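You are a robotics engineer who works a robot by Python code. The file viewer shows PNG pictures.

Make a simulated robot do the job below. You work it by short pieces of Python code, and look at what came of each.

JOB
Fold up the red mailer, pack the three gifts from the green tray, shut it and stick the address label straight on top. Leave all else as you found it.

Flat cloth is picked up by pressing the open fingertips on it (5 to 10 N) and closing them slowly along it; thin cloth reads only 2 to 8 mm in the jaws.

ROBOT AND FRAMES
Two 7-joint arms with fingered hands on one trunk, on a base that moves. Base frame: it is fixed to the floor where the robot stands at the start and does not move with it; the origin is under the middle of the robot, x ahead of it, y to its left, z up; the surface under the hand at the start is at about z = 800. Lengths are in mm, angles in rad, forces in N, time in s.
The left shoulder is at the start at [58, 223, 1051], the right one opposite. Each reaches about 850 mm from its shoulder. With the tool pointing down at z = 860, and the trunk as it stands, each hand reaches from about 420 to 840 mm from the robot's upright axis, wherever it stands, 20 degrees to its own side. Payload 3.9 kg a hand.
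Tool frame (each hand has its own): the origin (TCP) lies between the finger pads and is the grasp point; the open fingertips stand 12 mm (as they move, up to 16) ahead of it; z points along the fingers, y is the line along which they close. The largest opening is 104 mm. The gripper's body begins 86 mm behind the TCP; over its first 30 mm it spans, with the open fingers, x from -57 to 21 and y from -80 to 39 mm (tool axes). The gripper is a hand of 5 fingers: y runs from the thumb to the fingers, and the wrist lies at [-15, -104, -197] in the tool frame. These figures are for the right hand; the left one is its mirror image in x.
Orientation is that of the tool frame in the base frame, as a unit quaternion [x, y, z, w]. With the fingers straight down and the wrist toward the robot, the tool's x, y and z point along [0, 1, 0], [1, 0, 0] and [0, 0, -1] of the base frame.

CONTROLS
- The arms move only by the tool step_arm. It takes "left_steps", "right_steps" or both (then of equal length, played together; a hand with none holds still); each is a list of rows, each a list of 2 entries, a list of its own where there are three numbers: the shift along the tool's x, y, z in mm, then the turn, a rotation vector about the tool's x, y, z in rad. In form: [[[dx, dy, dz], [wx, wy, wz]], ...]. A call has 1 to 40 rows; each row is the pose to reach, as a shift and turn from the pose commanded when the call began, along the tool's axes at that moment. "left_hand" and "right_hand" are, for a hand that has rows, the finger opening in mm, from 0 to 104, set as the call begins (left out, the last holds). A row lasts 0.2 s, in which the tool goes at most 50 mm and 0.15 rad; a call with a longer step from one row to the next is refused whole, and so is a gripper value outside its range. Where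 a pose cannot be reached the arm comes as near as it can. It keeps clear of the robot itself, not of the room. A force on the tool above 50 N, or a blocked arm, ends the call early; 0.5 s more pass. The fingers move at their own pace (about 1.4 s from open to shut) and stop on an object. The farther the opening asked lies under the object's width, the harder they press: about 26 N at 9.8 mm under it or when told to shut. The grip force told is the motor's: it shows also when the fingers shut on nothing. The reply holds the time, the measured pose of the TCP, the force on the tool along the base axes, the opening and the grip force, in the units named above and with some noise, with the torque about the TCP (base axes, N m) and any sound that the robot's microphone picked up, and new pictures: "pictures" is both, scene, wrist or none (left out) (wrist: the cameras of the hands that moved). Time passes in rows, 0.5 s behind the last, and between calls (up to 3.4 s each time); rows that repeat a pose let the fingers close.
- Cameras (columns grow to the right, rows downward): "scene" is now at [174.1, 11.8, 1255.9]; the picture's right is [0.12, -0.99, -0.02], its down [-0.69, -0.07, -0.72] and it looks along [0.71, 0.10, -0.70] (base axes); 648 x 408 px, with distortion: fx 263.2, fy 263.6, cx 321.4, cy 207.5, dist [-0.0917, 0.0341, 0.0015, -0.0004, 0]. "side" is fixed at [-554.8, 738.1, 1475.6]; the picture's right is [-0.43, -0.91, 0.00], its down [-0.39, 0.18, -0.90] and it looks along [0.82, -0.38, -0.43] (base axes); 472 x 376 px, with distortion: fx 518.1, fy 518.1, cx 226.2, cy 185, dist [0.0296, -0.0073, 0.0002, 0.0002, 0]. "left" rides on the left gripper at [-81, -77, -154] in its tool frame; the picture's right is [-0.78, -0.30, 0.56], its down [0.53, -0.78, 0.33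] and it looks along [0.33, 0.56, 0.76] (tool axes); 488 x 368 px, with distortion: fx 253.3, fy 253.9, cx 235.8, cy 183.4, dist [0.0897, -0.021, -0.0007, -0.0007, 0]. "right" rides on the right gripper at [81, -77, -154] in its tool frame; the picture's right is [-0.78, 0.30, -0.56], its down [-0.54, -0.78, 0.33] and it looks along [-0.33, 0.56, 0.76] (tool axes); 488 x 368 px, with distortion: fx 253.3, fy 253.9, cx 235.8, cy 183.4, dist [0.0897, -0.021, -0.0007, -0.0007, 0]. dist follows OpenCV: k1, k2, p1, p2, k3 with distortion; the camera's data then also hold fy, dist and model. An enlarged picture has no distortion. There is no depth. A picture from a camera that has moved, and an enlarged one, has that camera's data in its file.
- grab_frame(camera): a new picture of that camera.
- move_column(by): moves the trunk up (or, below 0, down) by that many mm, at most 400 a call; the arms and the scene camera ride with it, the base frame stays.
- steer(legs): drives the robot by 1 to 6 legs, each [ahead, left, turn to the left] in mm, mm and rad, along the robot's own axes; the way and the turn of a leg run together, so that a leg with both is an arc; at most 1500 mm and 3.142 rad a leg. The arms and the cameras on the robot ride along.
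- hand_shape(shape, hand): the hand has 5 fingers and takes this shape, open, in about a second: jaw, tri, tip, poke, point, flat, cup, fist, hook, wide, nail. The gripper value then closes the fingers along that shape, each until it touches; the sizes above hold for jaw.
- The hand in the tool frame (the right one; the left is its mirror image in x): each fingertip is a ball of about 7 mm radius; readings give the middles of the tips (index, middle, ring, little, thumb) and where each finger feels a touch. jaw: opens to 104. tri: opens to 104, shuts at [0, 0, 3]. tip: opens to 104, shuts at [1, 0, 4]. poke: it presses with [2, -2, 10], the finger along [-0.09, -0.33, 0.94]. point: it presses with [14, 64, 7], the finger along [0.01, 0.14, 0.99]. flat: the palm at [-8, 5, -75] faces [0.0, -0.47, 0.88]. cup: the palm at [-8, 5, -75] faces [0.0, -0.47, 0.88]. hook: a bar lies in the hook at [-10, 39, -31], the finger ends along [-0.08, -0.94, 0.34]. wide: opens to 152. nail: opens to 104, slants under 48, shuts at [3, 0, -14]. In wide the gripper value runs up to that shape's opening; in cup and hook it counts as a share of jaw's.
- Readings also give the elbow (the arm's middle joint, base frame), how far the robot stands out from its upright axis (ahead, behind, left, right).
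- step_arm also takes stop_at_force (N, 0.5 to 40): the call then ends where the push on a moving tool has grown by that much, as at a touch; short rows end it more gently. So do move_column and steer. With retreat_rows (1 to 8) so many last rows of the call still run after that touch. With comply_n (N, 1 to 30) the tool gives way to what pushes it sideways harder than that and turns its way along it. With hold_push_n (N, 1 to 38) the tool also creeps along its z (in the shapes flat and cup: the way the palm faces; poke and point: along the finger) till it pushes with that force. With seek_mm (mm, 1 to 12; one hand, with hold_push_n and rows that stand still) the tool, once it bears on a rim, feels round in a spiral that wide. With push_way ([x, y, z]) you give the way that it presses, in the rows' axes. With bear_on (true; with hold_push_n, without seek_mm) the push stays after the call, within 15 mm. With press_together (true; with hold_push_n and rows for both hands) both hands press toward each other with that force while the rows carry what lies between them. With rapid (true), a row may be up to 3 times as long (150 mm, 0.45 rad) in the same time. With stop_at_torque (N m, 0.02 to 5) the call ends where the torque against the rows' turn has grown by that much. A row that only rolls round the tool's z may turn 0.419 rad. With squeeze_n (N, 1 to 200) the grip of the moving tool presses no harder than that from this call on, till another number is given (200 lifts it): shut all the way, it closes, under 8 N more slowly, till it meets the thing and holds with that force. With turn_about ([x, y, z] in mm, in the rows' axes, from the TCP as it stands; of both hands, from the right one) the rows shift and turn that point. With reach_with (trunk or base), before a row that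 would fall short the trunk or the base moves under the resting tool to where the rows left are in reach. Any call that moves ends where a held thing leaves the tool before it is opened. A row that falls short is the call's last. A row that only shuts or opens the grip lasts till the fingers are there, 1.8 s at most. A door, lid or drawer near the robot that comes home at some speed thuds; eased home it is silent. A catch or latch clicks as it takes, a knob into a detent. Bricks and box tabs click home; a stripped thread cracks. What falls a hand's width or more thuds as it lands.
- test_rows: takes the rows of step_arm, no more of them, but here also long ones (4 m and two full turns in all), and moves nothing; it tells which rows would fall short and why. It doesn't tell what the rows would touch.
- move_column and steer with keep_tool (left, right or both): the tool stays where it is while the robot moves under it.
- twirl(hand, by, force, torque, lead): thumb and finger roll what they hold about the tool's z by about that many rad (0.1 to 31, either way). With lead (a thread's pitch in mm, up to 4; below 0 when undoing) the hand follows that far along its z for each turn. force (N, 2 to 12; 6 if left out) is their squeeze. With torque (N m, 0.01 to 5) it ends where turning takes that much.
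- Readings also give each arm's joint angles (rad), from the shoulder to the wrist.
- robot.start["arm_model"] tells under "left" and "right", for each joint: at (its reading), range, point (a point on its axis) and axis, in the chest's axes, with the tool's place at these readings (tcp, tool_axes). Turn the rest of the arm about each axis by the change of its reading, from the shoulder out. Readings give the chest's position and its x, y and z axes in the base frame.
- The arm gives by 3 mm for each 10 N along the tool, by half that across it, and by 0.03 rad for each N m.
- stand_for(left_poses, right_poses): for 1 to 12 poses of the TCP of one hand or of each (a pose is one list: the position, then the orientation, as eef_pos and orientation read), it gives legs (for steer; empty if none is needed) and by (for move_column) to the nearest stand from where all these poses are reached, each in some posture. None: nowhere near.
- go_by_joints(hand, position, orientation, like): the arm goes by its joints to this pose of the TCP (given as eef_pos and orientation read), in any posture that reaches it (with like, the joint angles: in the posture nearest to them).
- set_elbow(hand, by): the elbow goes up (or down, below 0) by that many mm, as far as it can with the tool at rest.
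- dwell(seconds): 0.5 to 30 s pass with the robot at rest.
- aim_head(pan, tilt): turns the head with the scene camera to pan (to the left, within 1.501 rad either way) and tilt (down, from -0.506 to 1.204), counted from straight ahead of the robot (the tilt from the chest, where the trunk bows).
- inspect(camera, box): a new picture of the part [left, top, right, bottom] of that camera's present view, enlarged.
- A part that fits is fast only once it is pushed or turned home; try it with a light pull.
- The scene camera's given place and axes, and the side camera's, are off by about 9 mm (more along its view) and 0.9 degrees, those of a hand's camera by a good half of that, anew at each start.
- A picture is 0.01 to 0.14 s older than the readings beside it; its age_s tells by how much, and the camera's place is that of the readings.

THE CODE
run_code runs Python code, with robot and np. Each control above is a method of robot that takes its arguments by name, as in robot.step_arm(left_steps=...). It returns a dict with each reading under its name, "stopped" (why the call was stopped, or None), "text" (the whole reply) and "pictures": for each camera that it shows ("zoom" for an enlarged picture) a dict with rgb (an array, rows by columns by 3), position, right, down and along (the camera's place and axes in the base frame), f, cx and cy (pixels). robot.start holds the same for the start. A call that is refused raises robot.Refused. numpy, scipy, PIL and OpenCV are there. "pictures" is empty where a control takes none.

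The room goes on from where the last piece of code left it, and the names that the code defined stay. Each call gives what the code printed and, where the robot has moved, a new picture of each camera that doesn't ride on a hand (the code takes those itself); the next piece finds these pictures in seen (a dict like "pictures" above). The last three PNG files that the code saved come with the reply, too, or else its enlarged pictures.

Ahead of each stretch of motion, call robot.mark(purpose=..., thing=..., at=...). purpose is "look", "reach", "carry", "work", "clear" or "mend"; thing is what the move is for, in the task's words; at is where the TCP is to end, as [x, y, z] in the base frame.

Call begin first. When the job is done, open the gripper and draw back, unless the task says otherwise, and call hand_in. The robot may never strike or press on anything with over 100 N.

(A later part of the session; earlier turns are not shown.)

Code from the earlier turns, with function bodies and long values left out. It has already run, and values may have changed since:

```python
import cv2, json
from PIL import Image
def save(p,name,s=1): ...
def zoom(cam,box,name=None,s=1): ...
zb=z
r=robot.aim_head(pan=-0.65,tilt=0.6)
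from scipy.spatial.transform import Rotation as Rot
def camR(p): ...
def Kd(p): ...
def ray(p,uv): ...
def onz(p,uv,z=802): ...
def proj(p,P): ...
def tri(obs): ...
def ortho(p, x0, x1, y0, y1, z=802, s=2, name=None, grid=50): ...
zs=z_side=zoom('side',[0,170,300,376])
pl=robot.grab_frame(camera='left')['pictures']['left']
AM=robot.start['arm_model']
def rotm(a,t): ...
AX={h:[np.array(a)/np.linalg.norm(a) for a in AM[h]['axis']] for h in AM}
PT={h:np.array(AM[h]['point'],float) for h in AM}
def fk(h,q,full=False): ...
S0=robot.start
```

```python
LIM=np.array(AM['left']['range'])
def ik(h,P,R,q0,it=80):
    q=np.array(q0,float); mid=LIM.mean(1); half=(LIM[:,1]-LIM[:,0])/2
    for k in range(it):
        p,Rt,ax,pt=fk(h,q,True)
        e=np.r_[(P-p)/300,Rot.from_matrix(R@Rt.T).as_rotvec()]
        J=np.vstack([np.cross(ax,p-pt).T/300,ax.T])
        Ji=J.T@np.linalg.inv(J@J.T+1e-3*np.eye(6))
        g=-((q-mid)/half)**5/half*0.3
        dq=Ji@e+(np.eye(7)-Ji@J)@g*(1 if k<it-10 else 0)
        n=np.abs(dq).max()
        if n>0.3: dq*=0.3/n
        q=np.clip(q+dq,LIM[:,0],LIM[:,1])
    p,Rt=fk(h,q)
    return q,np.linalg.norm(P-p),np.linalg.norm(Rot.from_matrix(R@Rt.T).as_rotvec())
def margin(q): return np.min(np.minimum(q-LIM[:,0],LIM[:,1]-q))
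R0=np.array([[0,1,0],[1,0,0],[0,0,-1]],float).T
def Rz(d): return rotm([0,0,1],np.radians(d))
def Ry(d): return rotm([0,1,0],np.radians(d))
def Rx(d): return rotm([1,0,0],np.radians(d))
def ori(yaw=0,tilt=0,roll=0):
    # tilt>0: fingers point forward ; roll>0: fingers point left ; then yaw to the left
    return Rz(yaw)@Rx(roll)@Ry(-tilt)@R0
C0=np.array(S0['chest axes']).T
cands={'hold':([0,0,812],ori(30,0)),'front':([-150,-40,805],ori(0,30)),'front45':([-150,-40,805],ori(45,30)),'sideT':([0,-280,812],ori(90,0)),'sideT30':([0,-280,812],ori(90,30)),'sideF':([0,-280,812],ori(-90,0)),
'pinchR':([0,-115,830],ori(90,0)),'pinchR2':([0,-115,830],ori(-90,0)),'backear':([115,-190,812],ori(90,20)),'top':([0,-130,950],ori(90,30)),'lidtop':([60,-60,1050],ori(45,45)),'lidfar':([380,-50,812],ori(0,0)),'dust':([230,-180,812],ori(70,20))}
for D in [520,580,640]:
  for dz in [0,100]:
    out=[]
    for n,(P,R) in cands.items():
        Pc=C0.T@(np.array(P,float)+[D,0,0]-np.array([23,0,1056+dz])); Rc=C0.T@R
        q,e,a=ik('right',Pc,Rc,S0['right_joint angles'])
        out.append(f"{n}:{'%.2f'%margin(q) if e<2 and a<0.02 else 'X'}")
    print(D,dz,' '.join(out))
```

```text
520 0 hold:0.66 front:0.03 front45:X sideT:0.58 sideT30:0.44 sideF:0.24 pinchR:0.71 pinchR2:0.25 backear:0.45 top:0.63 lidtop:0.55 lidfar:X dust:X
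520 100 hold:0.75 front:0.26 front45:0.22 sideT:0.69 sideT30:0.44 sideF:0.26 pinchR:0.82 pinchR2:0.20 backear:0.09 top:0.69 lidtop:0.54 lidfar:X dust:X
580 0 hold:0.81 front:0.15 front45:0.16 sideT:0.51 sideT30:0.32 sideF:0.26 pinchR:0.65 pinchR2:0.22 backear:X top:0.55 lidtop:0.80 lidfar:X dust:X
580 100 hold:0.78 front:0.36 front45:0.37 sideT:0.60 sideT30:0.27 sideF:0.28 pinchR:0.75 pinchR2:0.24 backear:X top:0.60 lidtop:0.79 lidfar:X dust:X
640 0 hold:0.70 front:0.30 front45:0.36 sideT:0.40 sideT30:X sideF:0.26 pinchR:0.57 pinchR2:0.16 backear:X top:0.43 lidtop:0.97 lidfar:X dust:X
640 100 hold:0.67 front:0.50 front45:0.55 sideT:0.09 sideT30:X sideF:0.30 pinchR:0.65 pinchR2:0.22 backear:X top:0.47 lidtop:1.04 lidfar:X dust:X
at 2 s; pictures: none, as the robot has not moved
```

```python
V={}
V['sc0']=zb
V['sc1']=zoom('scene',[0,240,200,408])
V['sc1t']=zoom('scene',[10,140,220,270])
V['l0']=zoom('left',[190,110,488,368])
V['l0t']=zoom('left',[210,0,420,140])
V['r0']=zoom('right',[0,0,280,200])
V['side0']=zoom('side',[55,180,300,320])
V['side0t']=zoom('side',[200,125,380,200])
V['sc0full']=S0['pictures']['scene']
robot.mark(purpose='reach',thing='red mailer',at=[320,220,1020])
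r=robot.steer(legs=[[-105,375,-0.034]]); print(r['text'])
r=robot.move_column(by=70); print(r['text'])
r=robot.aim_head(pan=0,tilt=0.62); print(r['pictures']['scene']['position'])
```

```text
t: 8.3
left_eef_pos: [358.7, 529.6, 1020.9]
left_orientation: [0.72, 0.694, 0.0, 0.0]
left_force: [0.1, -0.2, -0.2]
left_moment: [0.0, 0.0, 0.0]
left_gripper_width: 103.6
left_grip_force: 0.0
left_shape: jaw
left_fingertips: [[-5.9, 57.8, 3.7], [10.8, 58.8, 4.2], [28.1, 60.4, 0.0], [42.4, 56.1, -19.4], [0.1, -58.7, 2.2]]
left_joint angles: [1.627, 0.759, -0.787, 2.162, 1.218, -2.011, 1.112]
left_elbow: [228.4, 787.8, 1037.6]
right_eef_pos: [313.4, 207.8, 1018.8]
right_orientation: [0.719, 0.695, -0.001, -0.002]
right_force: [0.4, -0.2, 0.2]
right_moment: [0.0, -0.02, 0.01]
right_gripper_width: 103.6
right_grip_force: 0.1
right_shape: jaw
right_fingertips: [[5.8, 58.4, 2.7], [-10.8, 59.0, 4.2], [-27.7, 58.8, 0.4], [-42.7, 57.0, -19.5], [0.8, -59.6, 1.9]]
right_joint angles: [1.773, 0.693, -0.935, 2.25, 1.321, -2.012, 1.353]
right_elbow: [207.2, -68.8, 1071.7]
trunk travel left (down, up): [-175.0, 216.0]
robot x, y, heading: [-93.9, 361.0, -0.037]
stands out: [525.0, 424.0, 515.0, 496.0]
chest position: [-75.5, 361.6, 1057.0]
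chest axes: [[0.9851, -0.034, -0.1683], [0.0345, 0.9994, -0.0001], [0.1682, -0.0057, 0.9857]]
head pan, tilt: [-0.649, 0.6]
stops so far: 1
stopped in leg 1: the robot was blocked (the scanner: something stands in an arm's way); the commanded pose is now the measured one
t: 9.8
left_eef_pos: [359.2, 530.7, 1088.4]
left_orientation: [0.719, 0.695, -0.003, -0.001]
left_force: [0.2, -0.5, -0.3]
left_moment: [0.02, -0.01, -0.03]
left_gripper_width: 103.6
left_grip_force: 0.0
left_shape: jaw
left_fingertips: [[-5.9, 57.8, 3.7], [10.8, 58.8, 4.2], [28.1, 60.4, 0.0], [42.4, 56.1, -19.4], [0.1, -58.7, 2.2]]
left_joint angles: [1.48, 0.707, -0.749, 2.082, 1.124, -2.014, 1.021]
left_elbow: [206.4, 775.9, 1095.4]
right_eef_pos: [313.7, 208.0, 1089.5]
right_orientation: [0.72, 0.694, -0.002, -0.002]
right_force: [0.4, 0.7, -0.6]
right_moment: [0.02, -0.02, -0.02]
right_gripper_width: 103.6
right_grip_force: 0.2
right_shape: jaw
right_fingertips: [[5.8, 58.4, 2.7], [-10.8, 59.0, 4.2], [-27.7, 58.8, 0.4], [-42.7, 57.0, -19.5], [0.8, -59.6, 1.9]]
right_joint angles: [1.614, 0.661, -0.902, 2.18, 1.225, -2.018, 1.26]
right_elbow: [189.1, -62.9, 1128.6]
trunk travel left (down, up): [-245.0, 146.0]
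robot x, y, heading: [-93.9, 361.0, -0.037]
stands out: [527.0, 397.0, 503.0, 488.0]
chest position: [-100.8, 363.0, 1127.4]
chest axes: [[0.996, -0.0344, -0.0824], [0.0345, 0.9994, -0.0002], [0.0823, -0.0026, 0.9966]]
head pan, tilt: [-0.649, 0.6]
stops so far: 1
[  34.6  357.6 1337.6]
at 11 s; pictures: scene, side, 024_zoom.png, 025_zoom.png, 026_zoom.png
```

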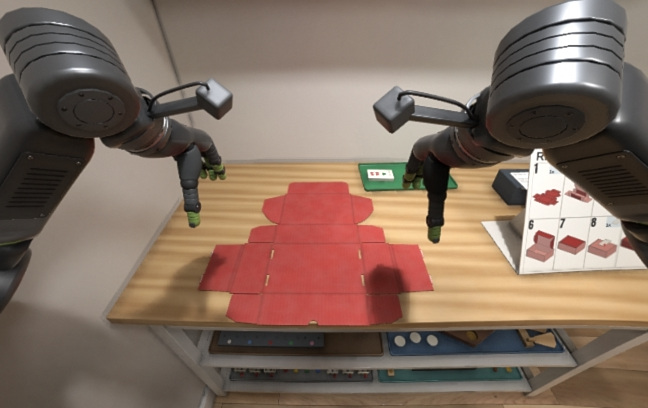

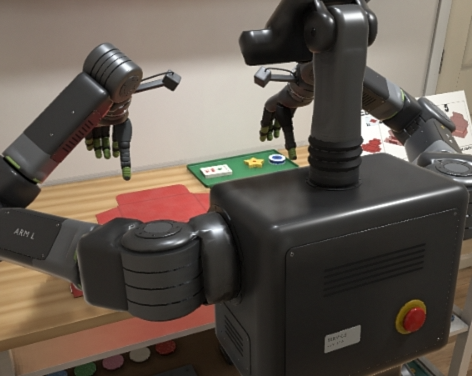

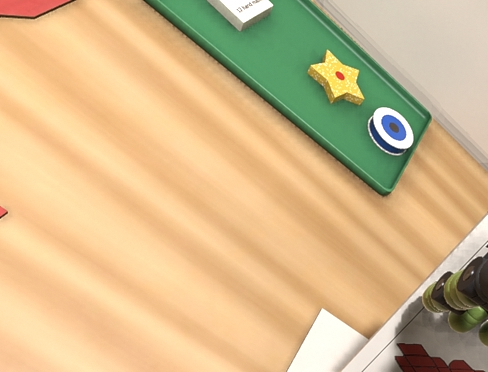

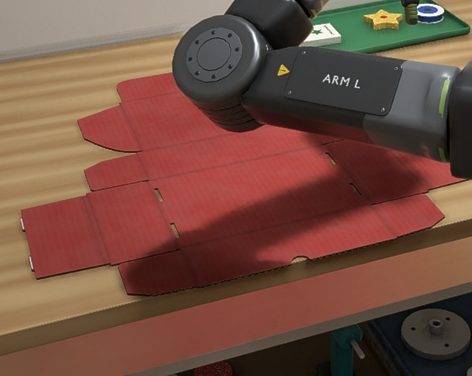

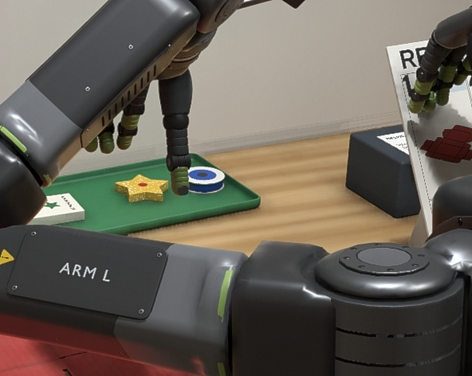

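```python
sc=seen['scene']
for uv in [(107,318),(150,246),(185,197),(640,326),(250,165),(480,163),(521,272),(482,222),(360,165),(362,190),(458,186)]:
    print(uv,onz(sc,uv,800))
V['sc2']=zoom('scene',[190,170,445,335],'a.png',1.6)
V['l1']=robot.grab_frame(camera='left')['pictures']['left']
V['r1']=robot.grab_frame(camera='right')['pictures']['right']
save(V['l1'],'b.png',2); save(V['r1'],'c.png',2)
R1=r; print(r['text'])
```

```text
(107, 318) [313.5 819.  800. ]
(150, 246) [523.2 818.  800. ]
(185, 197) [743.9 797.8 800. ]
(640, 326) [ 257.  -334.6  800. ]
(250, 165) [942.6 608.8 800. ]
(480, 163) [ 935.2 -331.3  800. ]
(521, 272) [ 400.3 -165.3  800. ]
(482, 222) [ 586.5 -155.   800. ]
(360, 165) [926. 174. 800.]
(362, 190) [760.4 191.9 800. ]
(458, 186) [ 775.4 -161.8  800. ]
t: 11.2
left_eef_pos: [359.3, 530.8, 1089.7]
left_orientation: [0.719, 0.695, -0.003, -0.002]
left_force: [-0.1, 0.1, 0.1]
left_moment: [-0.02, 0.0, 0.0]
left_gripper_width: 103.6
left_grip_force: 0.1
left_shape: jaw
left_fingertips: [[-5.9, 57.8, 3.7], [10.8, 58.8, 4.2], [28.1, 60.4, 0.0], [42.4, 56.1, -19.4], [0.1, -58.7, 2.2]]
left_joint angles: [1.482, 0.709, -0.749, 2.087, 1.126, -2.016, 1.025]
left_elbow: [209.1, 777.9, 1096.4]
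right_eef_pos: [312.5, 207.2, 1089.5]
right_orientation: [0.719, 0.695, -0.001, 0.0]
right_force: [-0.2, -0.4, 0.5]
right_moment: [0.0, 0.02, 0.01]
right_gripper_width: 103.6
right_grip_force: 0.0
right_shape: jaw
right_fingertips: [[5.8, 58.4, 2.7], [-10.8, 59.0, 4.2], [-27.7, 58.8, 0.4], [-42.7, 57.0, -19.5], [0.8, -59.6, 1.9]]
right_joint angles: [1.614, 0.661, -0.902, 2.183, 1.227, -2.018, 1.264]
right_elbow: [189.1, -62.9, 1128.6]
trunk travel left (down, up): [-245.0, 146.0]
robot x, y, heading: [-93.9, 361.0, -0.037]
stands out: [525.0, 397.0, 503.0, 489.0]
chest position: [-101.1, 363.0, 1127.5]
chest axes: [[0.996, -0.0344, -0.082], [0.0345, 0.9994, -0.0001], [0.0819, -0.0027, 0.9966]]
head pan, tilt: [0.0, 0.618]
stops so far: 1
at 11 s; pictures: a.png, b.png, c.png
```

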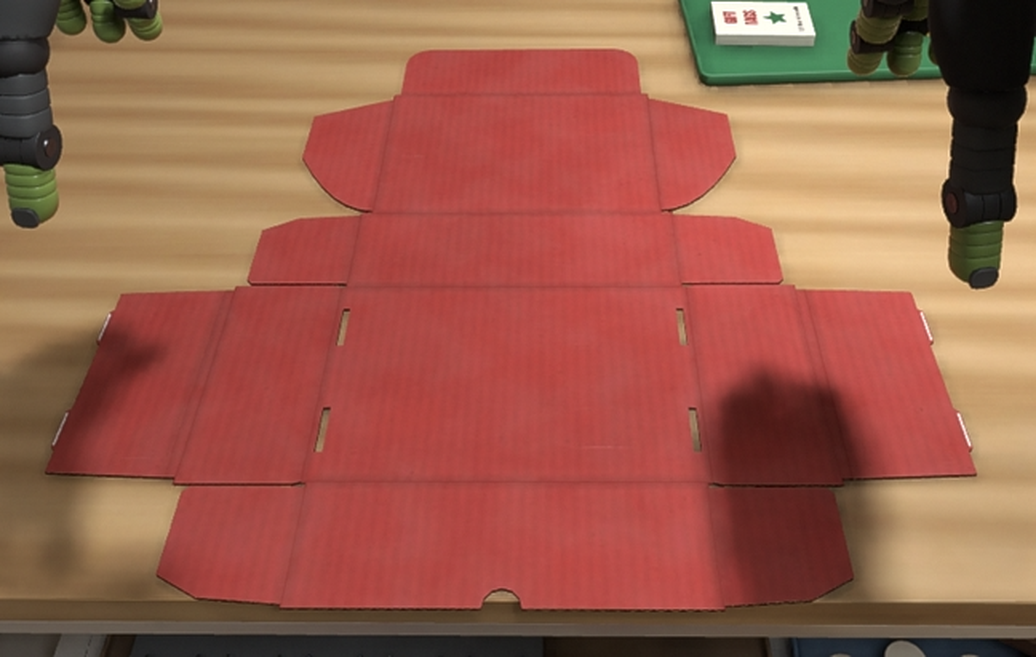

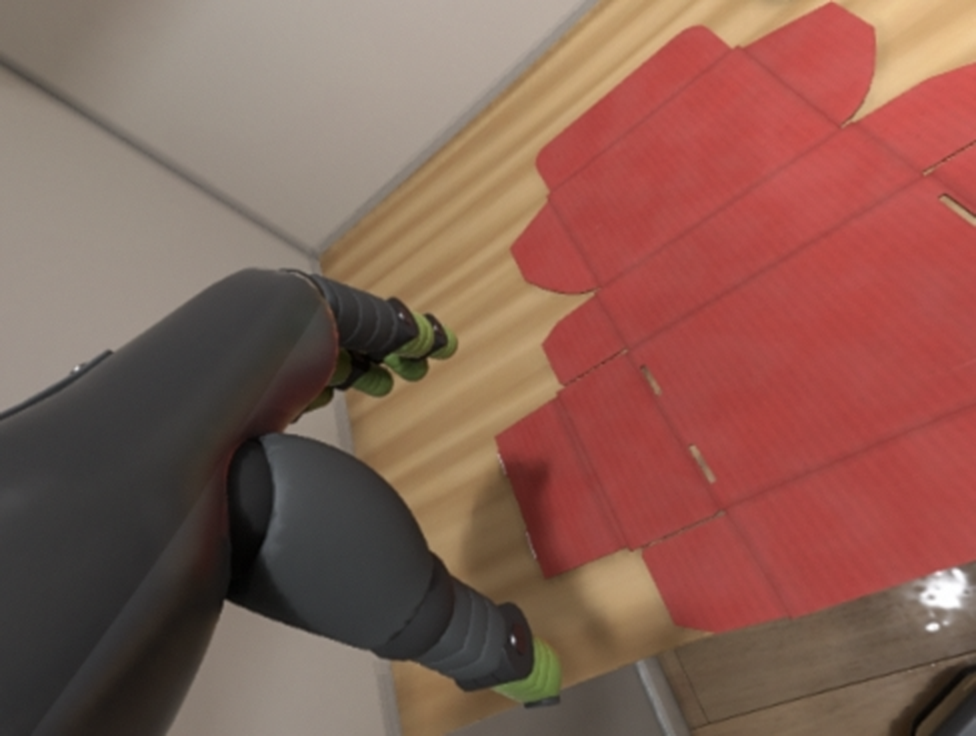

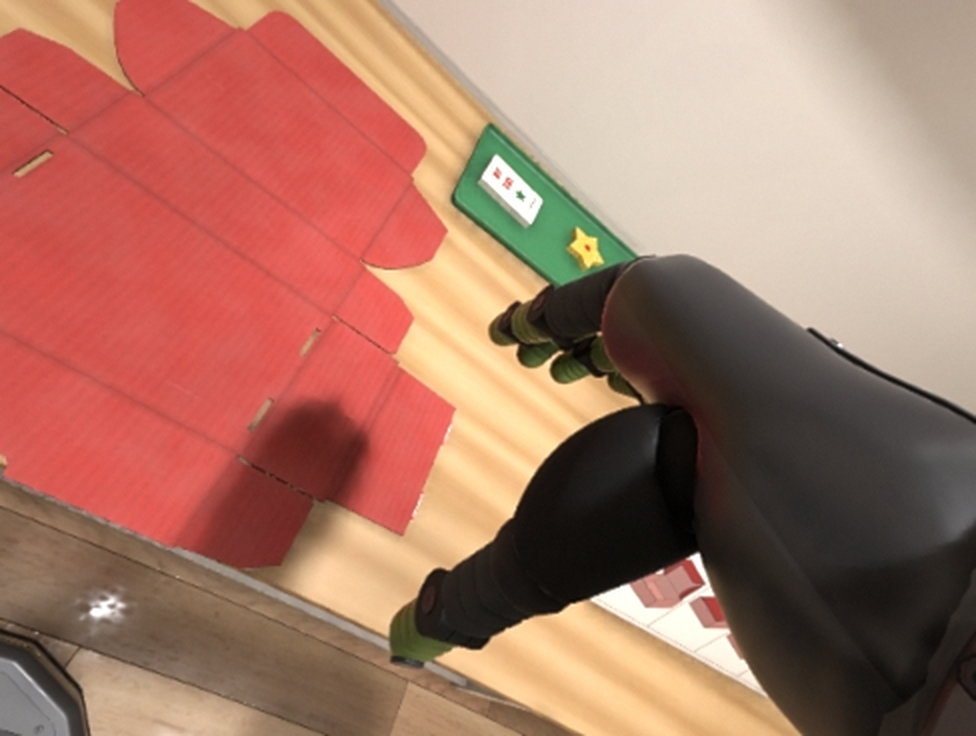

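```python
V['l1a']=zoom('left',[235,0,488,190]); V['l1b']=zoom('left',[235,150,488,340])
V['r1a']=zoom('right',[0,0,250,185]); V['r1b']=zoom('right',[0,130,250,315])
ref=V['sc2']
pts_px={'LiB':(122,294),'LiF':(46,472),'RiB':(910,292),'RiF':(976,474),'sLB':(343,327),'sLF':(322,429),'sRB':(682,326),'sRF':(696,429),'dL':(314,116),'dR':(728,113),'lidL':(393,96),'lidR':(648,94),'eLF':(158,576),'eRF':(853,578),'eLB':(262,230),'eRB':(771,227),'nL':(366,213),'nR':(668,212),'flL':(410,54),'flR':(632,53),'oLB':(240,286),'oRB':(790,285),'oLF':(178,484),'oRF':(838,486),'notch':(501,594)}
P0={k:onz(ref,np.array(v)/1.6,803) for k,v in pts_px.items()}
def redn(im):
    f=im.astype('f4')+6; return np.clip(((f[...,0]-f[...,1])/(f[...,0]+f[...,1])-0.13)/0.17,0,1)
def patch(p,c,hw,s=3): 
    return ortho(p,c[0]-hw,c[0]+hw,c[1]-hw,c[1]+hw,z=803,s=s,grid=0)
OBS=[]
camof=lambda n:'scene' if n.startswith('sc') else 'side' if n.startswith('side') else 'left' if n[0]=='l' else 'right'
for n in ['sc0','sc1','l0','side0','sc2','l1a','l1b','r1a','r1b']:
    p=V[n]; line=[]
    off=np.array([-12,20,0]) if n=='side0' else np.array([0,0,0]) if n=='sc2' else np.array([-5,5,0])
    for k,c in P0.items():
        hw=20 if k[0]=='s' else 13
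        uv=proj(p,c+off)[0]; H,W=p['rgb'].shape[:2]
        if not(12<uv[0]<W-12 and 12<uv[1]<H-12): continue
        T=redn(patch(ref,c,hw)); I=redn(patch(p,c+off,hw+22))
        m=cv2.matchTemplate(I,T,cv2.TM_CCOEFF_NORMED); _,mx,_,(j,i)=cv2.minMaxLoc(m)
        d=np.array([-(i-66)/3,-(j-66)/3,0])+off
        if mx>0.8: OBS.append((n,k,proj(p,c+d)[0])); line.append(f"{k}({d[0]:.0f},{d[1]:.0f})")
    print(n,' '.join(line))
```

```text
sc0 LiB(-4,-7) LiF(-18,0) RiB(-5,5) RiF(-3,5) sLB(-4,-5) sLF(-4,-5) sRB(-5,1) dL(-6,-4) dR(-7,3) lidL(-6,-3) lidR(-7,1) eLF(-2,-6) eRF(-3,3) eLB(-5,-5) eRB(-6,3) nL(-5,-5) nR(-5,2) flR(-7,2) oLB(-4,-6) oRB(-5,3) oLF(-2,-6) oRF(-3,3) notch(-24,12)
sc1 RiB(-17,1) dR(-22,-4) eRB(-19,-3) oRB(-16,-2)
l0 RiB(-18,11) RiF(-17,11) sRB(-15,10) sRF(-15,10) dR(-14,9) lidL(-20,-7) lidR(-12,9) eRB(-16,10) nR(-14,11) flR(-11,10) oRB(-17,10) oRF(-27,-12)
side0 LiB(-16,18) LiF(-17,18) sLB(-20,18) sLF(-19,19) sRB(-24,21) sRF(-24,21) dL(-20,17) lidL(-21,18) eLF(-18,18) eRF(-22,23) eLB(-19,18) nL(-20,19) flL(-22,17) oLB(-18,18) oRB(2,42) oLF(-18,18) oRF(-23,23) notch(-20,20)
sc2 LiB(0,0) LiF(0,0) RiB(0,0) RiF(-21,12) sLB(0,0) sLF(0,0) sRB(0,0) sRF(0,0) dL(0,0) dR(0,0) lidL(0,0) lidR(0,0) eLF(0,0) eRF(0,0) eLB(0,0) eRB(0,0) nL(0,0) nR(0,0) flL(0,0) flR(0,0) oLB(0,0) oRB(0,0) oLF(0,0) oRF(0,0) notch(0,0)
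l1a dL(-2,9) lidL(-3,8) lidR(-8,4) eLB(-5,10) eRB(-12,5) nL(-5,8) nR(-10,6) flL(-2,7) flR(-7,4)
l1b LiB(-5,13) LiF(-26,-10) sLB(-8,9) sLF(-9,9) eLF(-10,11) eLB(-5,10) oLB(-6,11) oLF(-8,11)
r1a sRB(-2,12) dR(-1,9) lidL(13,11) lidR(2,8) eLB(11,16) eRB(-4,11) nL(9,12) nR(-1,11) flL(14,11) flR(5,8)
r1b RiB(-7,14) RiF(-6,16) sRB(-2,12) sRF(-2,13) eRF(-4,16) eRB(-4,11) oRB(-5,12) oRF(-16,-17)
at 11 s; pictures: 035_zoom.png, 036_zoom.png, 037_zoom.png
```

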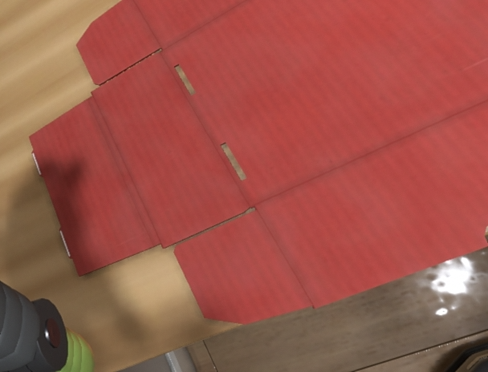

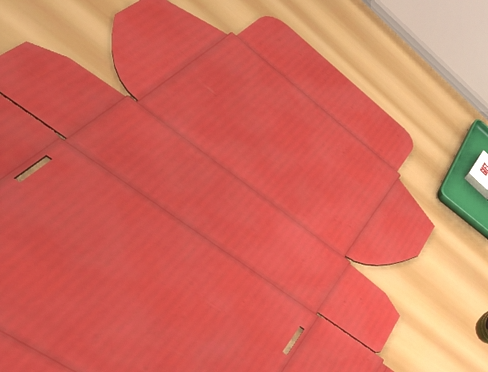

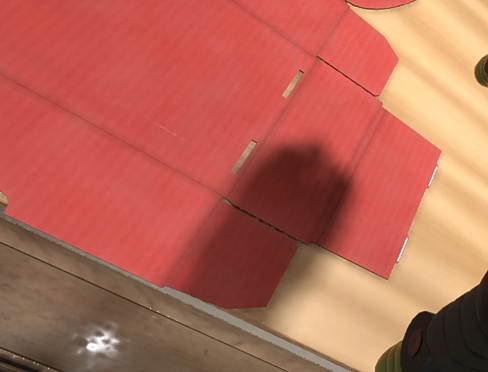

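```python
from scipy.optimize import least_squares
CAMS=['scene','left','right','side']
CAL={c:np.zeros(6) for c in CAMS}
def fix(p,cam,cal=None):
    c=CAL[cam] if cal is None else cal
    Rm=camR(p).T; U,_,Vt=np.linalg.svd(Rm); Rm=U@Vt
    R2=Rm@Rot.from_rotvec(c[3:]).as_matrix()
    q=dict(p); q['position']=np.array(p['position'])+Rm@c[:3]; q['right'],q['down'],q['along']=R2.T; q['fixed']=True
    return q
bad={('sc0','LiF'),('sc0','notch'),('l0','lidL'),('l0','oRF'),('side0','oRB'),('sc2','RiF'),('l1b','LiF'),('r1b','oRF')}
OB=[o for o in OBS if (o[0],o[1]) not in bad and o[1] not in('LiF','RiF','notch','oRF')]
keys=sorted({o[1] for o in OB})
TIPOBS=[]
def solve(zprior=(803,5)):
    def res(x):
        cal={c:x[6*i:6*i+6] for i,c in enumerate(CAMS)}; Z=x[24]; XY=x[25:].reshape(-1,2)
        out=[]; Fx={n:fix(V[n],camof(n),cal[camof(n)]) for n in {o[0] for o in OB}}
        for n,k,uv in OB:
            X=onz(Fx[n],uv,Z); out+=list((X[:2]-XY[keys.index(k)])/0.8)
        for p,cam,uv,X,sg in TIPOBS:
            f=fix(p,cam,cal[cam]); v=ray(f,uv); d=X-f['position']; out+=list((d-v*(d@v))/sg)
        for c in CAMS:
            s=1 if c in('scene','side') else 0.6
            out+=list(cal[c][:3]/(5*s))+list(cal[c][3:]/(0.009*s))
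        out.append((Z-zprior[0])/zprior[1])
        return np.array(out)
    x0=np.r_[np.zeros(24),803,np.array([P0[k][:2] for k in keys]).ravel()]
    s=least_squares(res,x0,loss='soft_l1',x_scale=np.r_[np.tile([1,1,1,.002,.002,.002],4),np.ones(len(x0)-24)])
    for i,c in enumerate(CAMS): CAL[c]=s.x[6*i:6*i+6]; print(c,CAL[c][:3],np.degrees(CAL[c][3:]).round(2).tolist())
    print('Z',s.x[24],'rms',np.sqrt(np.mean(s.fun[:2*len(OB)]**2))*0.8)
    return s.x[24],{k:s.x[25:].reshape(-1,2)[i] for i,k in enumerate(keys)}
Z,PW=solve(); print(PW)
def tips(r,h):
    R=Rot.from_quat(r[h+'_orientation']).as_matrix(); return np.array(r[h+'_fingertips'])@R.T+r[h+'_eef_pos']
def draw(p,pts,name,s=2,rad=7,col=(255,0,255),lines=None):
    im=np.array(Image.fromarray(p['rgb']).resize((int(p['rgb'].shape[1]*s),int(p['rgb'].shape[0]*s)),Image.LANCZOS))
    for X in pts:
        uv=(proj(p,X)[0]+0.5)*s-0.5; d=(np.array(X)-p['position'])@p['along']
        if d>0 and np.abs(uv).max()<1e4: cv2.circle(im,(int(uv[0]*8),int(uv[1]*8)),int(rad*p['f']/d*s*8),col,1,cv2.LINE_AA,3)
    for L in (lines or []):
        L=np.array(L,float); Ld=np.vstack([np.linspace(L[i],L[i+1],6) for i in range(len(L)-1)])
        if ((Ld-p['position'])@p['along']).min()<5: continue
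        uv=(proj(p,Ld)+0.5)*s-0.5
        if np.abs(uv).max()<1e4: cv2.polylines(im,[(uv*8).astype('i4')],False,(0,255,255),1,cv2.LINE_AA,3)
    if name: Image.fromarray(im).save(name)
    return im
zt1=zoom('scene',[165,150,275,235]); zt2=zoom('scene',[375,160,485,250])
draw(fix(zt1,'scene'),tips(R1,'left'),'a.png',1.6); draw(fix(zt2,'scene'),tips(R1,'right'),'b.png',1.6)
zt3=zoom('right',[170,130,350,350]); draw(fix(zt3,'right'),tips(R1,'right'),'c.png',2);
```

```text
scene [-1.9  6.9 -4.7] [0.13, -0.33, 0.98]
left [ 1.1 -5.6  6.7] [-0.21, 0.0, 0.37]
right [0.7 2.4 0.4] [-0.41, -0.07, -0.75]
side [-0.1 -7.7  3.1] [0.06, 0.21, 0.02]
Z 802.6806913359212 rms 0.31509711220191133
{'LiB': array([519.5, 638.5]), 'RiB': array([489.9,  88.6]), 'dL': array([715.1, 528. ]), 'dR': array([697. , 175.8]), 'eLB': array([578.2, 550. ]), 'eLF': array([309.8, 562.9]), 'eRB': array([558.8, 170. ]), 'eRF': array([290.2, 185.2]), 'flL': array([802.6, 450.5]), 'flR': array([790.9, 246.9]), 'lidL': array([739.6, 462. ]), 'lidR': array([727.6, 239.7]), 'nL': array([592.5, 472.6]), 'nR': array([579.5, 244.4]), 'oLB': array([522.5, 556.3]), 'oLF': array([366.4, 564.6]), 'oRB': array([501.1, 169.4]), 'sLB': array([480.6, 479.2]), 'sLF': array([400.1, 483.9]), 'sRB': array([468.6, 250.2]), 'sRF': array([387.8, 254.3])}
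at 11 s; pictures: a.png, b.png, c.png
```

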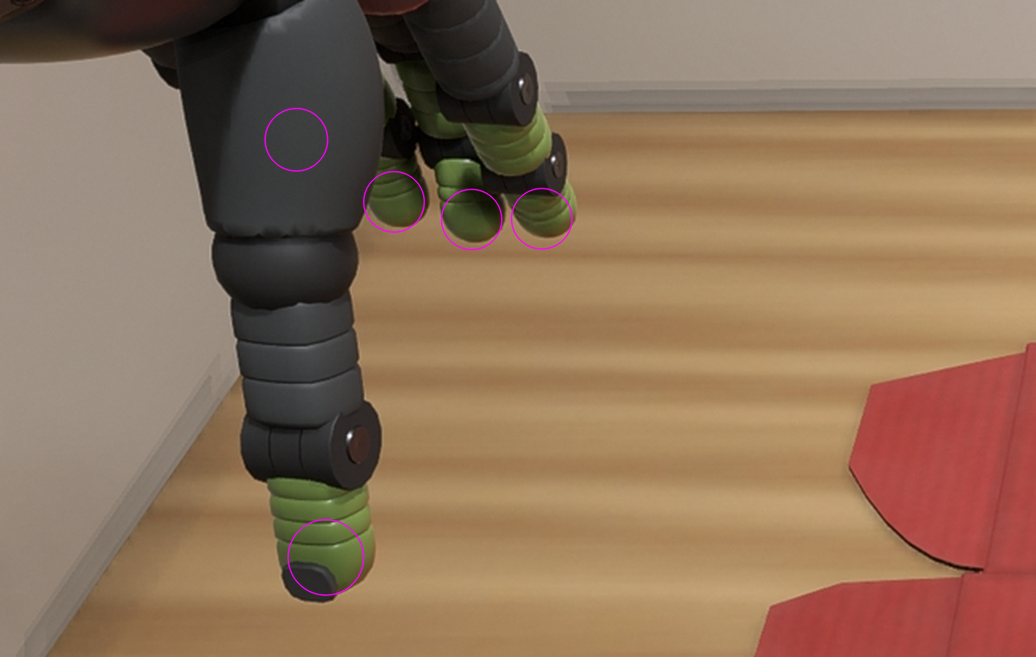

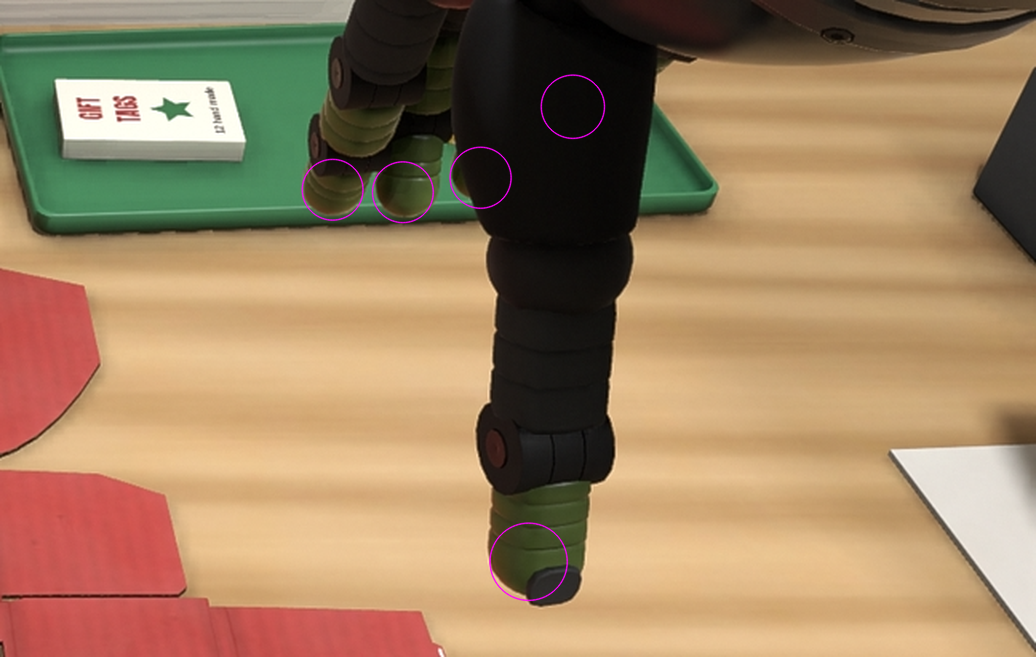

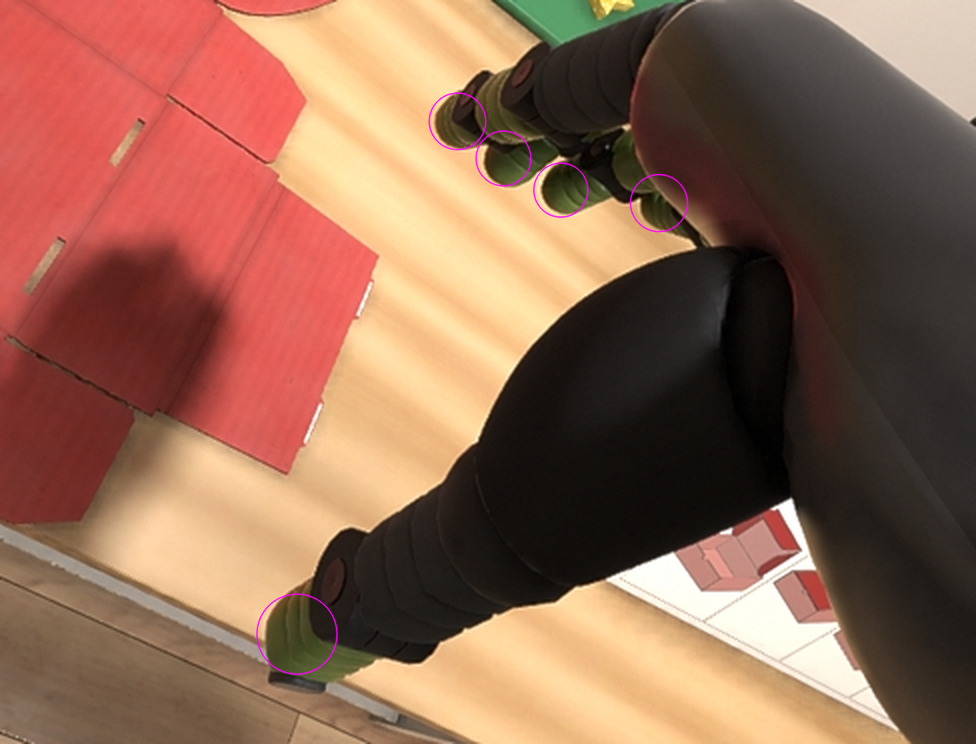

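```python
scf=fix(sc,'scene'); l1f=fix(V['l1'],'left')
def hray(p,uv): v=ray(p,uv); return np.array(p['position'][:2]),v[:2]/np.linalg.norm(v[:2])
for a,b in [((156,12),(10/2,58/2)),((180,100),(200/2,180/2))]:
    o1,d1=hray(scf,a);o2,d2=hray(l1f,b); t=np.linalg.solve(np.c_[d1,-d2],o2-o1); print('corner',o1+t[0]*d1)
print('table corner',onz(l1f,(160,131),800),onz(scf,(107,318),800),onz(l1f,(198,345),800))
print('skirting',[onz(scf,uv,0) for uv in [(205,395),(199,407)]])
BOX={'o':np.array([434.3,366.9,800.]),'a':-3.0}
def B(u,v,w=0): return BOX['o']+Rz(BOX['a'])@np.array([u,v,w],float)
def toB(P): return (np.array(P,float)-BOX['o'])@Rz(BOX['a'])
def orthoB(p,u0,u1,v0,v1,w=3,s=3,name=None,grid=20):
    q=dict(p); Rm=Rz(BOX['a']); q['position']=toB(p['position'])
    for k in('right','down','along'): q[k]=np.array(p[k])@Rm
    return ortho(q,u0,u1,v0,v1,z=w,s=s,name=name,grid=grid)
z1=fix(zoom('scene',[305,235,440,330]),'scene'); orthoB(z1,-165,100,-290,20,2.7,3.5,'a.png');
z2=fix(zoom('scene',[290,175,400,250]),'scene'); orthoB(z2,60,380,-210,20,2.7,3.5,'b.png');
for k,v in PW.items(): print(k,toB(np.r_[v,800])[:2],end='; ')
```

```text
corner [1237.4  932.5]
corner [2034.  1342.3]
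table corner [956.7 802.2 800. ] [313.5 833.7 800. ] [357.1 836.5 800. ]
skirting [array([365.7, 882. ,   0. ]), array([321.6, 895.6,   0. ])]
LiB [ 70.9 275.7]; RiB [  70.1 -275. ]; dL [272.  175.5]; dR [ 272.3 -177.1]; eLB [134.2 190.3]; eLF [-134.6  189.2]; eRB [ 134.6 -190.1]; eRF [-134.4 -189. ]; flL [363.4 102.7]; flR [ 362.4 -101.2]; lidL [299.9 111. ]; lidR [ 299.6 -111.7]; nL [152.4 113.8]; nR [ 151.5 -114.8]; oLB [ 78.2 193.8]; oLF [-78.1 193.9]; oRB [  77.1 -193.8]; sLB [ 40.4 114.6]; sLF [-40.3 115. ]; sRB [  40.3 -114.7]; sRF [ -40.5 -114.9];
at 11 s; pictures: a.png, b.png
```

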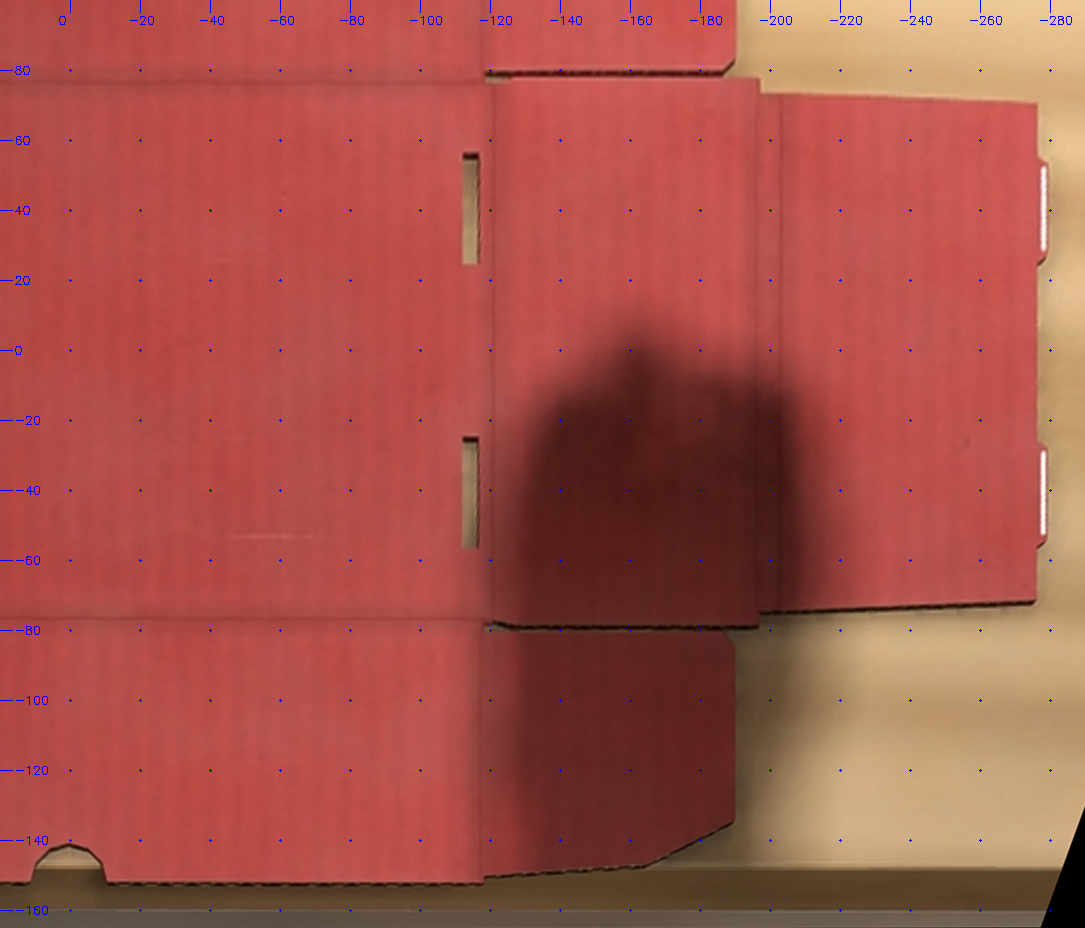

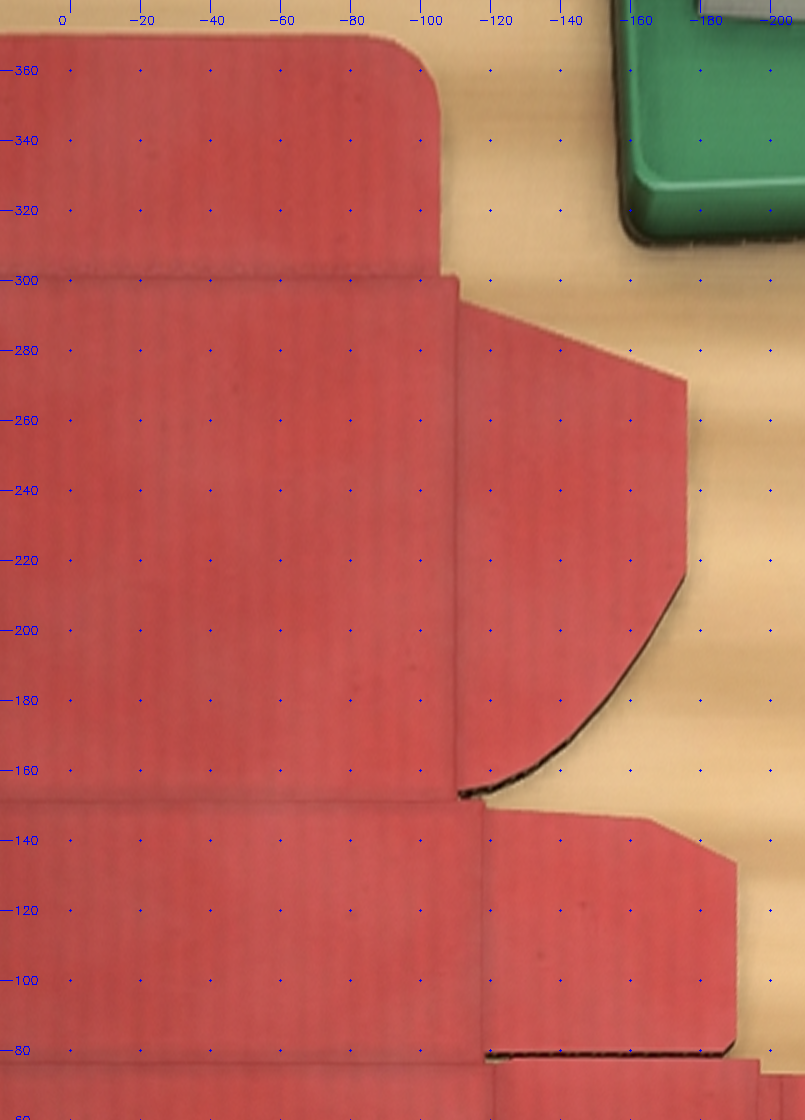

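```python
from scipy.spatial.transform import Slerp
from scipy.interpolate import PchipInterpolator
ST={'r':R1}; CMD={}
def meas(h,r=None):
    r=r or ST['r']; return np.array(r[h+'_eef_pos'],float),Rot.from_quat(r[h+'_orientation']).as_matrix()
def sync(h=None):
    for k in ([h] if h else ['left','right']): CMD[k]=meas(k)
sync()
def upd(r): ST['r']=r; return r
def oB(yaw=0,tilt=0,roll=0): return Rz(BOX['a'])@ori(yaw,tilt,roll)
def rep(r=None,hs=('left','right')):
    r=r or ST['r']
    for h in hs:
        print(h,'tcpB',toB(r[h+'_eef_pos']),'F',np.array(r[h+'_force'])@Rz(BOX['a']),'w',r[h+'_gripper_width'],'g',r[h+'_grip_force'],'elbB',toB(r[h+'_elbow']),'marg %.2f'%margin(np.array(r[h+'_joint angles'])))
    known=('t:','left_','right_','trunk','robot x','stands','chest','head','stops so')
    for l in r['text'].split('\n'):
        if (not l.startswith(known)) or 'touch' in l: print('  >',l)
def path(h,wps,v=35,w=0.12,n=None,ease=True):
    Ps=np.array([CMD[h][0]]+[p for p,_ in wps],float); Rs=Rot.from_matrix([CMD[h][1]]+[R for _,R in wps])
    seg=np.maximum(np.linalg.norm(np.diff(Ps,axis=0),axis=1)/v,(Rs[1:]*Rs[:-1].inv()).magnitude()/w)+1e-3
    T=np.r_[0,np.cumsum(seg)]
    if n is None: n=max(1,int(np.ceil(T[-1]*(1.2 if ease else 1))))
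    s=np.arange(1,n+1)/n
    if ease and n>3: s=s-0.2*np.sin(2*np.pi*s)/(2*np.pi)
    t=np.clip(s*T[-1],0,T[-1]); P=PchipInterpolator(T,Ps)(t) if len(T)>2 else Ps[0]+np.outer(t/T[-1],Ps[1]-Ps[0])
    return list(zip(P,Slerp(T,Rs)(t).as_matrix()))
def rows(h,poses):
    P0_,R0_=CMD[h]
    return [[(R0_.T@(P-P0_)).round(2).tolist(),Rot.from_matrix(R0_.T@R).as_rotvec().round(4).tolist()] for P,R in poses]
def play(left=None,right=None,quiet=False,**kw):
    a={}
    for h,ps in(('left',left),('right',right)):
        if ps: a[h+'_steps']=rows(h,ps)
    r=upd(robot.step_arm(**a,**kw))
    for h,ps in(('left',left),('right',right)):
        if ps:
            CMD[h]=ps[-1]
            if r['stopped'] or 'hold_push_n' in kw or 'comply_n' in kw or 'reach_with' in kw: sync(h)
    if not quiet: rep(r,[h for h,ps in(('left',left),('right',right)) if ps])
    return r
def plan(left=None,right=None,v=35,w=0.12,ease=True,n=None):
    W={h:x for h,x in(('left',left),('right',right)) if x}
    n=n or max(len(path(h,x,v,w,ease=ease)) for h,x in W.items())
    return {h:path(h,x,v,w,n,ease) for h,x in W.items()}
def go(left=None,right=None,v=35,w=0.12,ease=True,n=None,**kw): return play(**plan(left,right,v,w,ease,n),**kw)
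def test(left=None,right=None,v=35,w=0.12):
    pl=plan(left,right,v,w); r=robot.test_rows(**{h+'_steps':rows(h,x) for h,x in pl.items()}); print(r['text']); return r
def Z_(cam,box,name=None,s=1.6): return fix(zoom(cam,box,name,s),cam)
def G_(cam,name=None,s=2):
    p=robot.grab_frame(camera=cam)['pictures'][cam]
    if name: save(p,name,s)
    return fix(p,cam)
robot.mark(purpose='reach',thing='red mailer',at=B(-10,65,60).tolist())
upd(robot.hand_shape(shape='poke',hand='left')); r=upd(robot.hand_shape(shape='nail',hand='right')); print(r['text'])
t=test(left=[(B(-10,65,60),oB(-25,0))],right=[(B(-150,-40,90),oB(0,20))]); print(t.keys())
G_('left','a.png');G_('right','b.png');z=Z_('side',[60,40,330,200],'c.png',2)
```

```text
t: 13.7
left_eef_pos: [359.3, 530.8, 1089.8]
left_orientation: [0.719, 0.695, -0.003, -0.002]
left_force: [-0.5, -0.1, 0.1]
left_moment: [-0.02, 0.01, 0.0]
left_gripper_width: 0.0
left_grip_force: 0.1
left_shape: poke
left_fingertips: [[-2.1, 1.1, 2.4], [8.5, -3.9, -47.1], [25.6, -7.0, -56.0], [37.5, -8.5, -60.6], [-6.0, -3.6, -40.9]]
left_joint angles: [1.482, 0.709, -0.749, 2.087, 1.126, -2.016, 1.025]
left_elbow: [209.1, 777.9, 1096.4]
right_eef_pos: [312.4, 207.2, 1089.7]
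right_orientation: [0.719, 0.695, -0.001, 0.0]
right_force: [-0.1, 0.4, -0.8]
right_moment: [-0.02, 0.02, 0.0]
right_gripper_width: 103.1
right_grip_force: 0.1
right_shape: nail
right_fingertips: [[1.3, 58.1, 2.1], [-7.8, -3.2, -45.3], [-25.3, -7.2, -52.2], [-37.0, -9.0, -55.8], [0.8, -59.6, 1.9]]
right_joint angles: [1.616, 0.661, -0.902, 2.183, 1.227, -2.018, 1.264]
right_elbow: [189.1, -62.9, 1128.6]
trunk travel left (down, up): [-245.0, 146.0]
robot x, y, heading: [-93.9, 361.0, -0.037]
stands out: [492.0, 397.0, 503.0, 489.0]
chest position: [-101.1, 363.0, 1127.5]
chest axes: [[0.996, -0.0344, -0.0819], [0.0345, 0.9994, -0.0002], [0.0819, -0.0027, 0.9966]]
head pan, tilt: [0.0, 0.618]
stops so far: 1
every row is in reach
left fingertips at the last pose, as now bent (base frame): [[428.0, 430.0, 859.0], [428.0, 442.0, 909.0], [433.0, 457.0, 919.0], [438.0, 468.0, 924.0], [422.0, 428.0, 903.0]]
right fingertips at the last pose, as now bent (base frame): [[337.0, 333.0, 908.0], [262.0, 328.0, 932.0], [255.0, 312.0, 937.0], [252.0, 300.0, 941.0], [227.0, 339.0, 869.0]]
dict_keys(['stopped', 'text', 'every row is in reach', 'left fingertips at the last pose, as now bent (base frame)', 'right fingertips at the last pose, as now bent (base frame)', 'pictures'])
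at 14 s; pictures: scene, side, a.png, b.png, c.png
```

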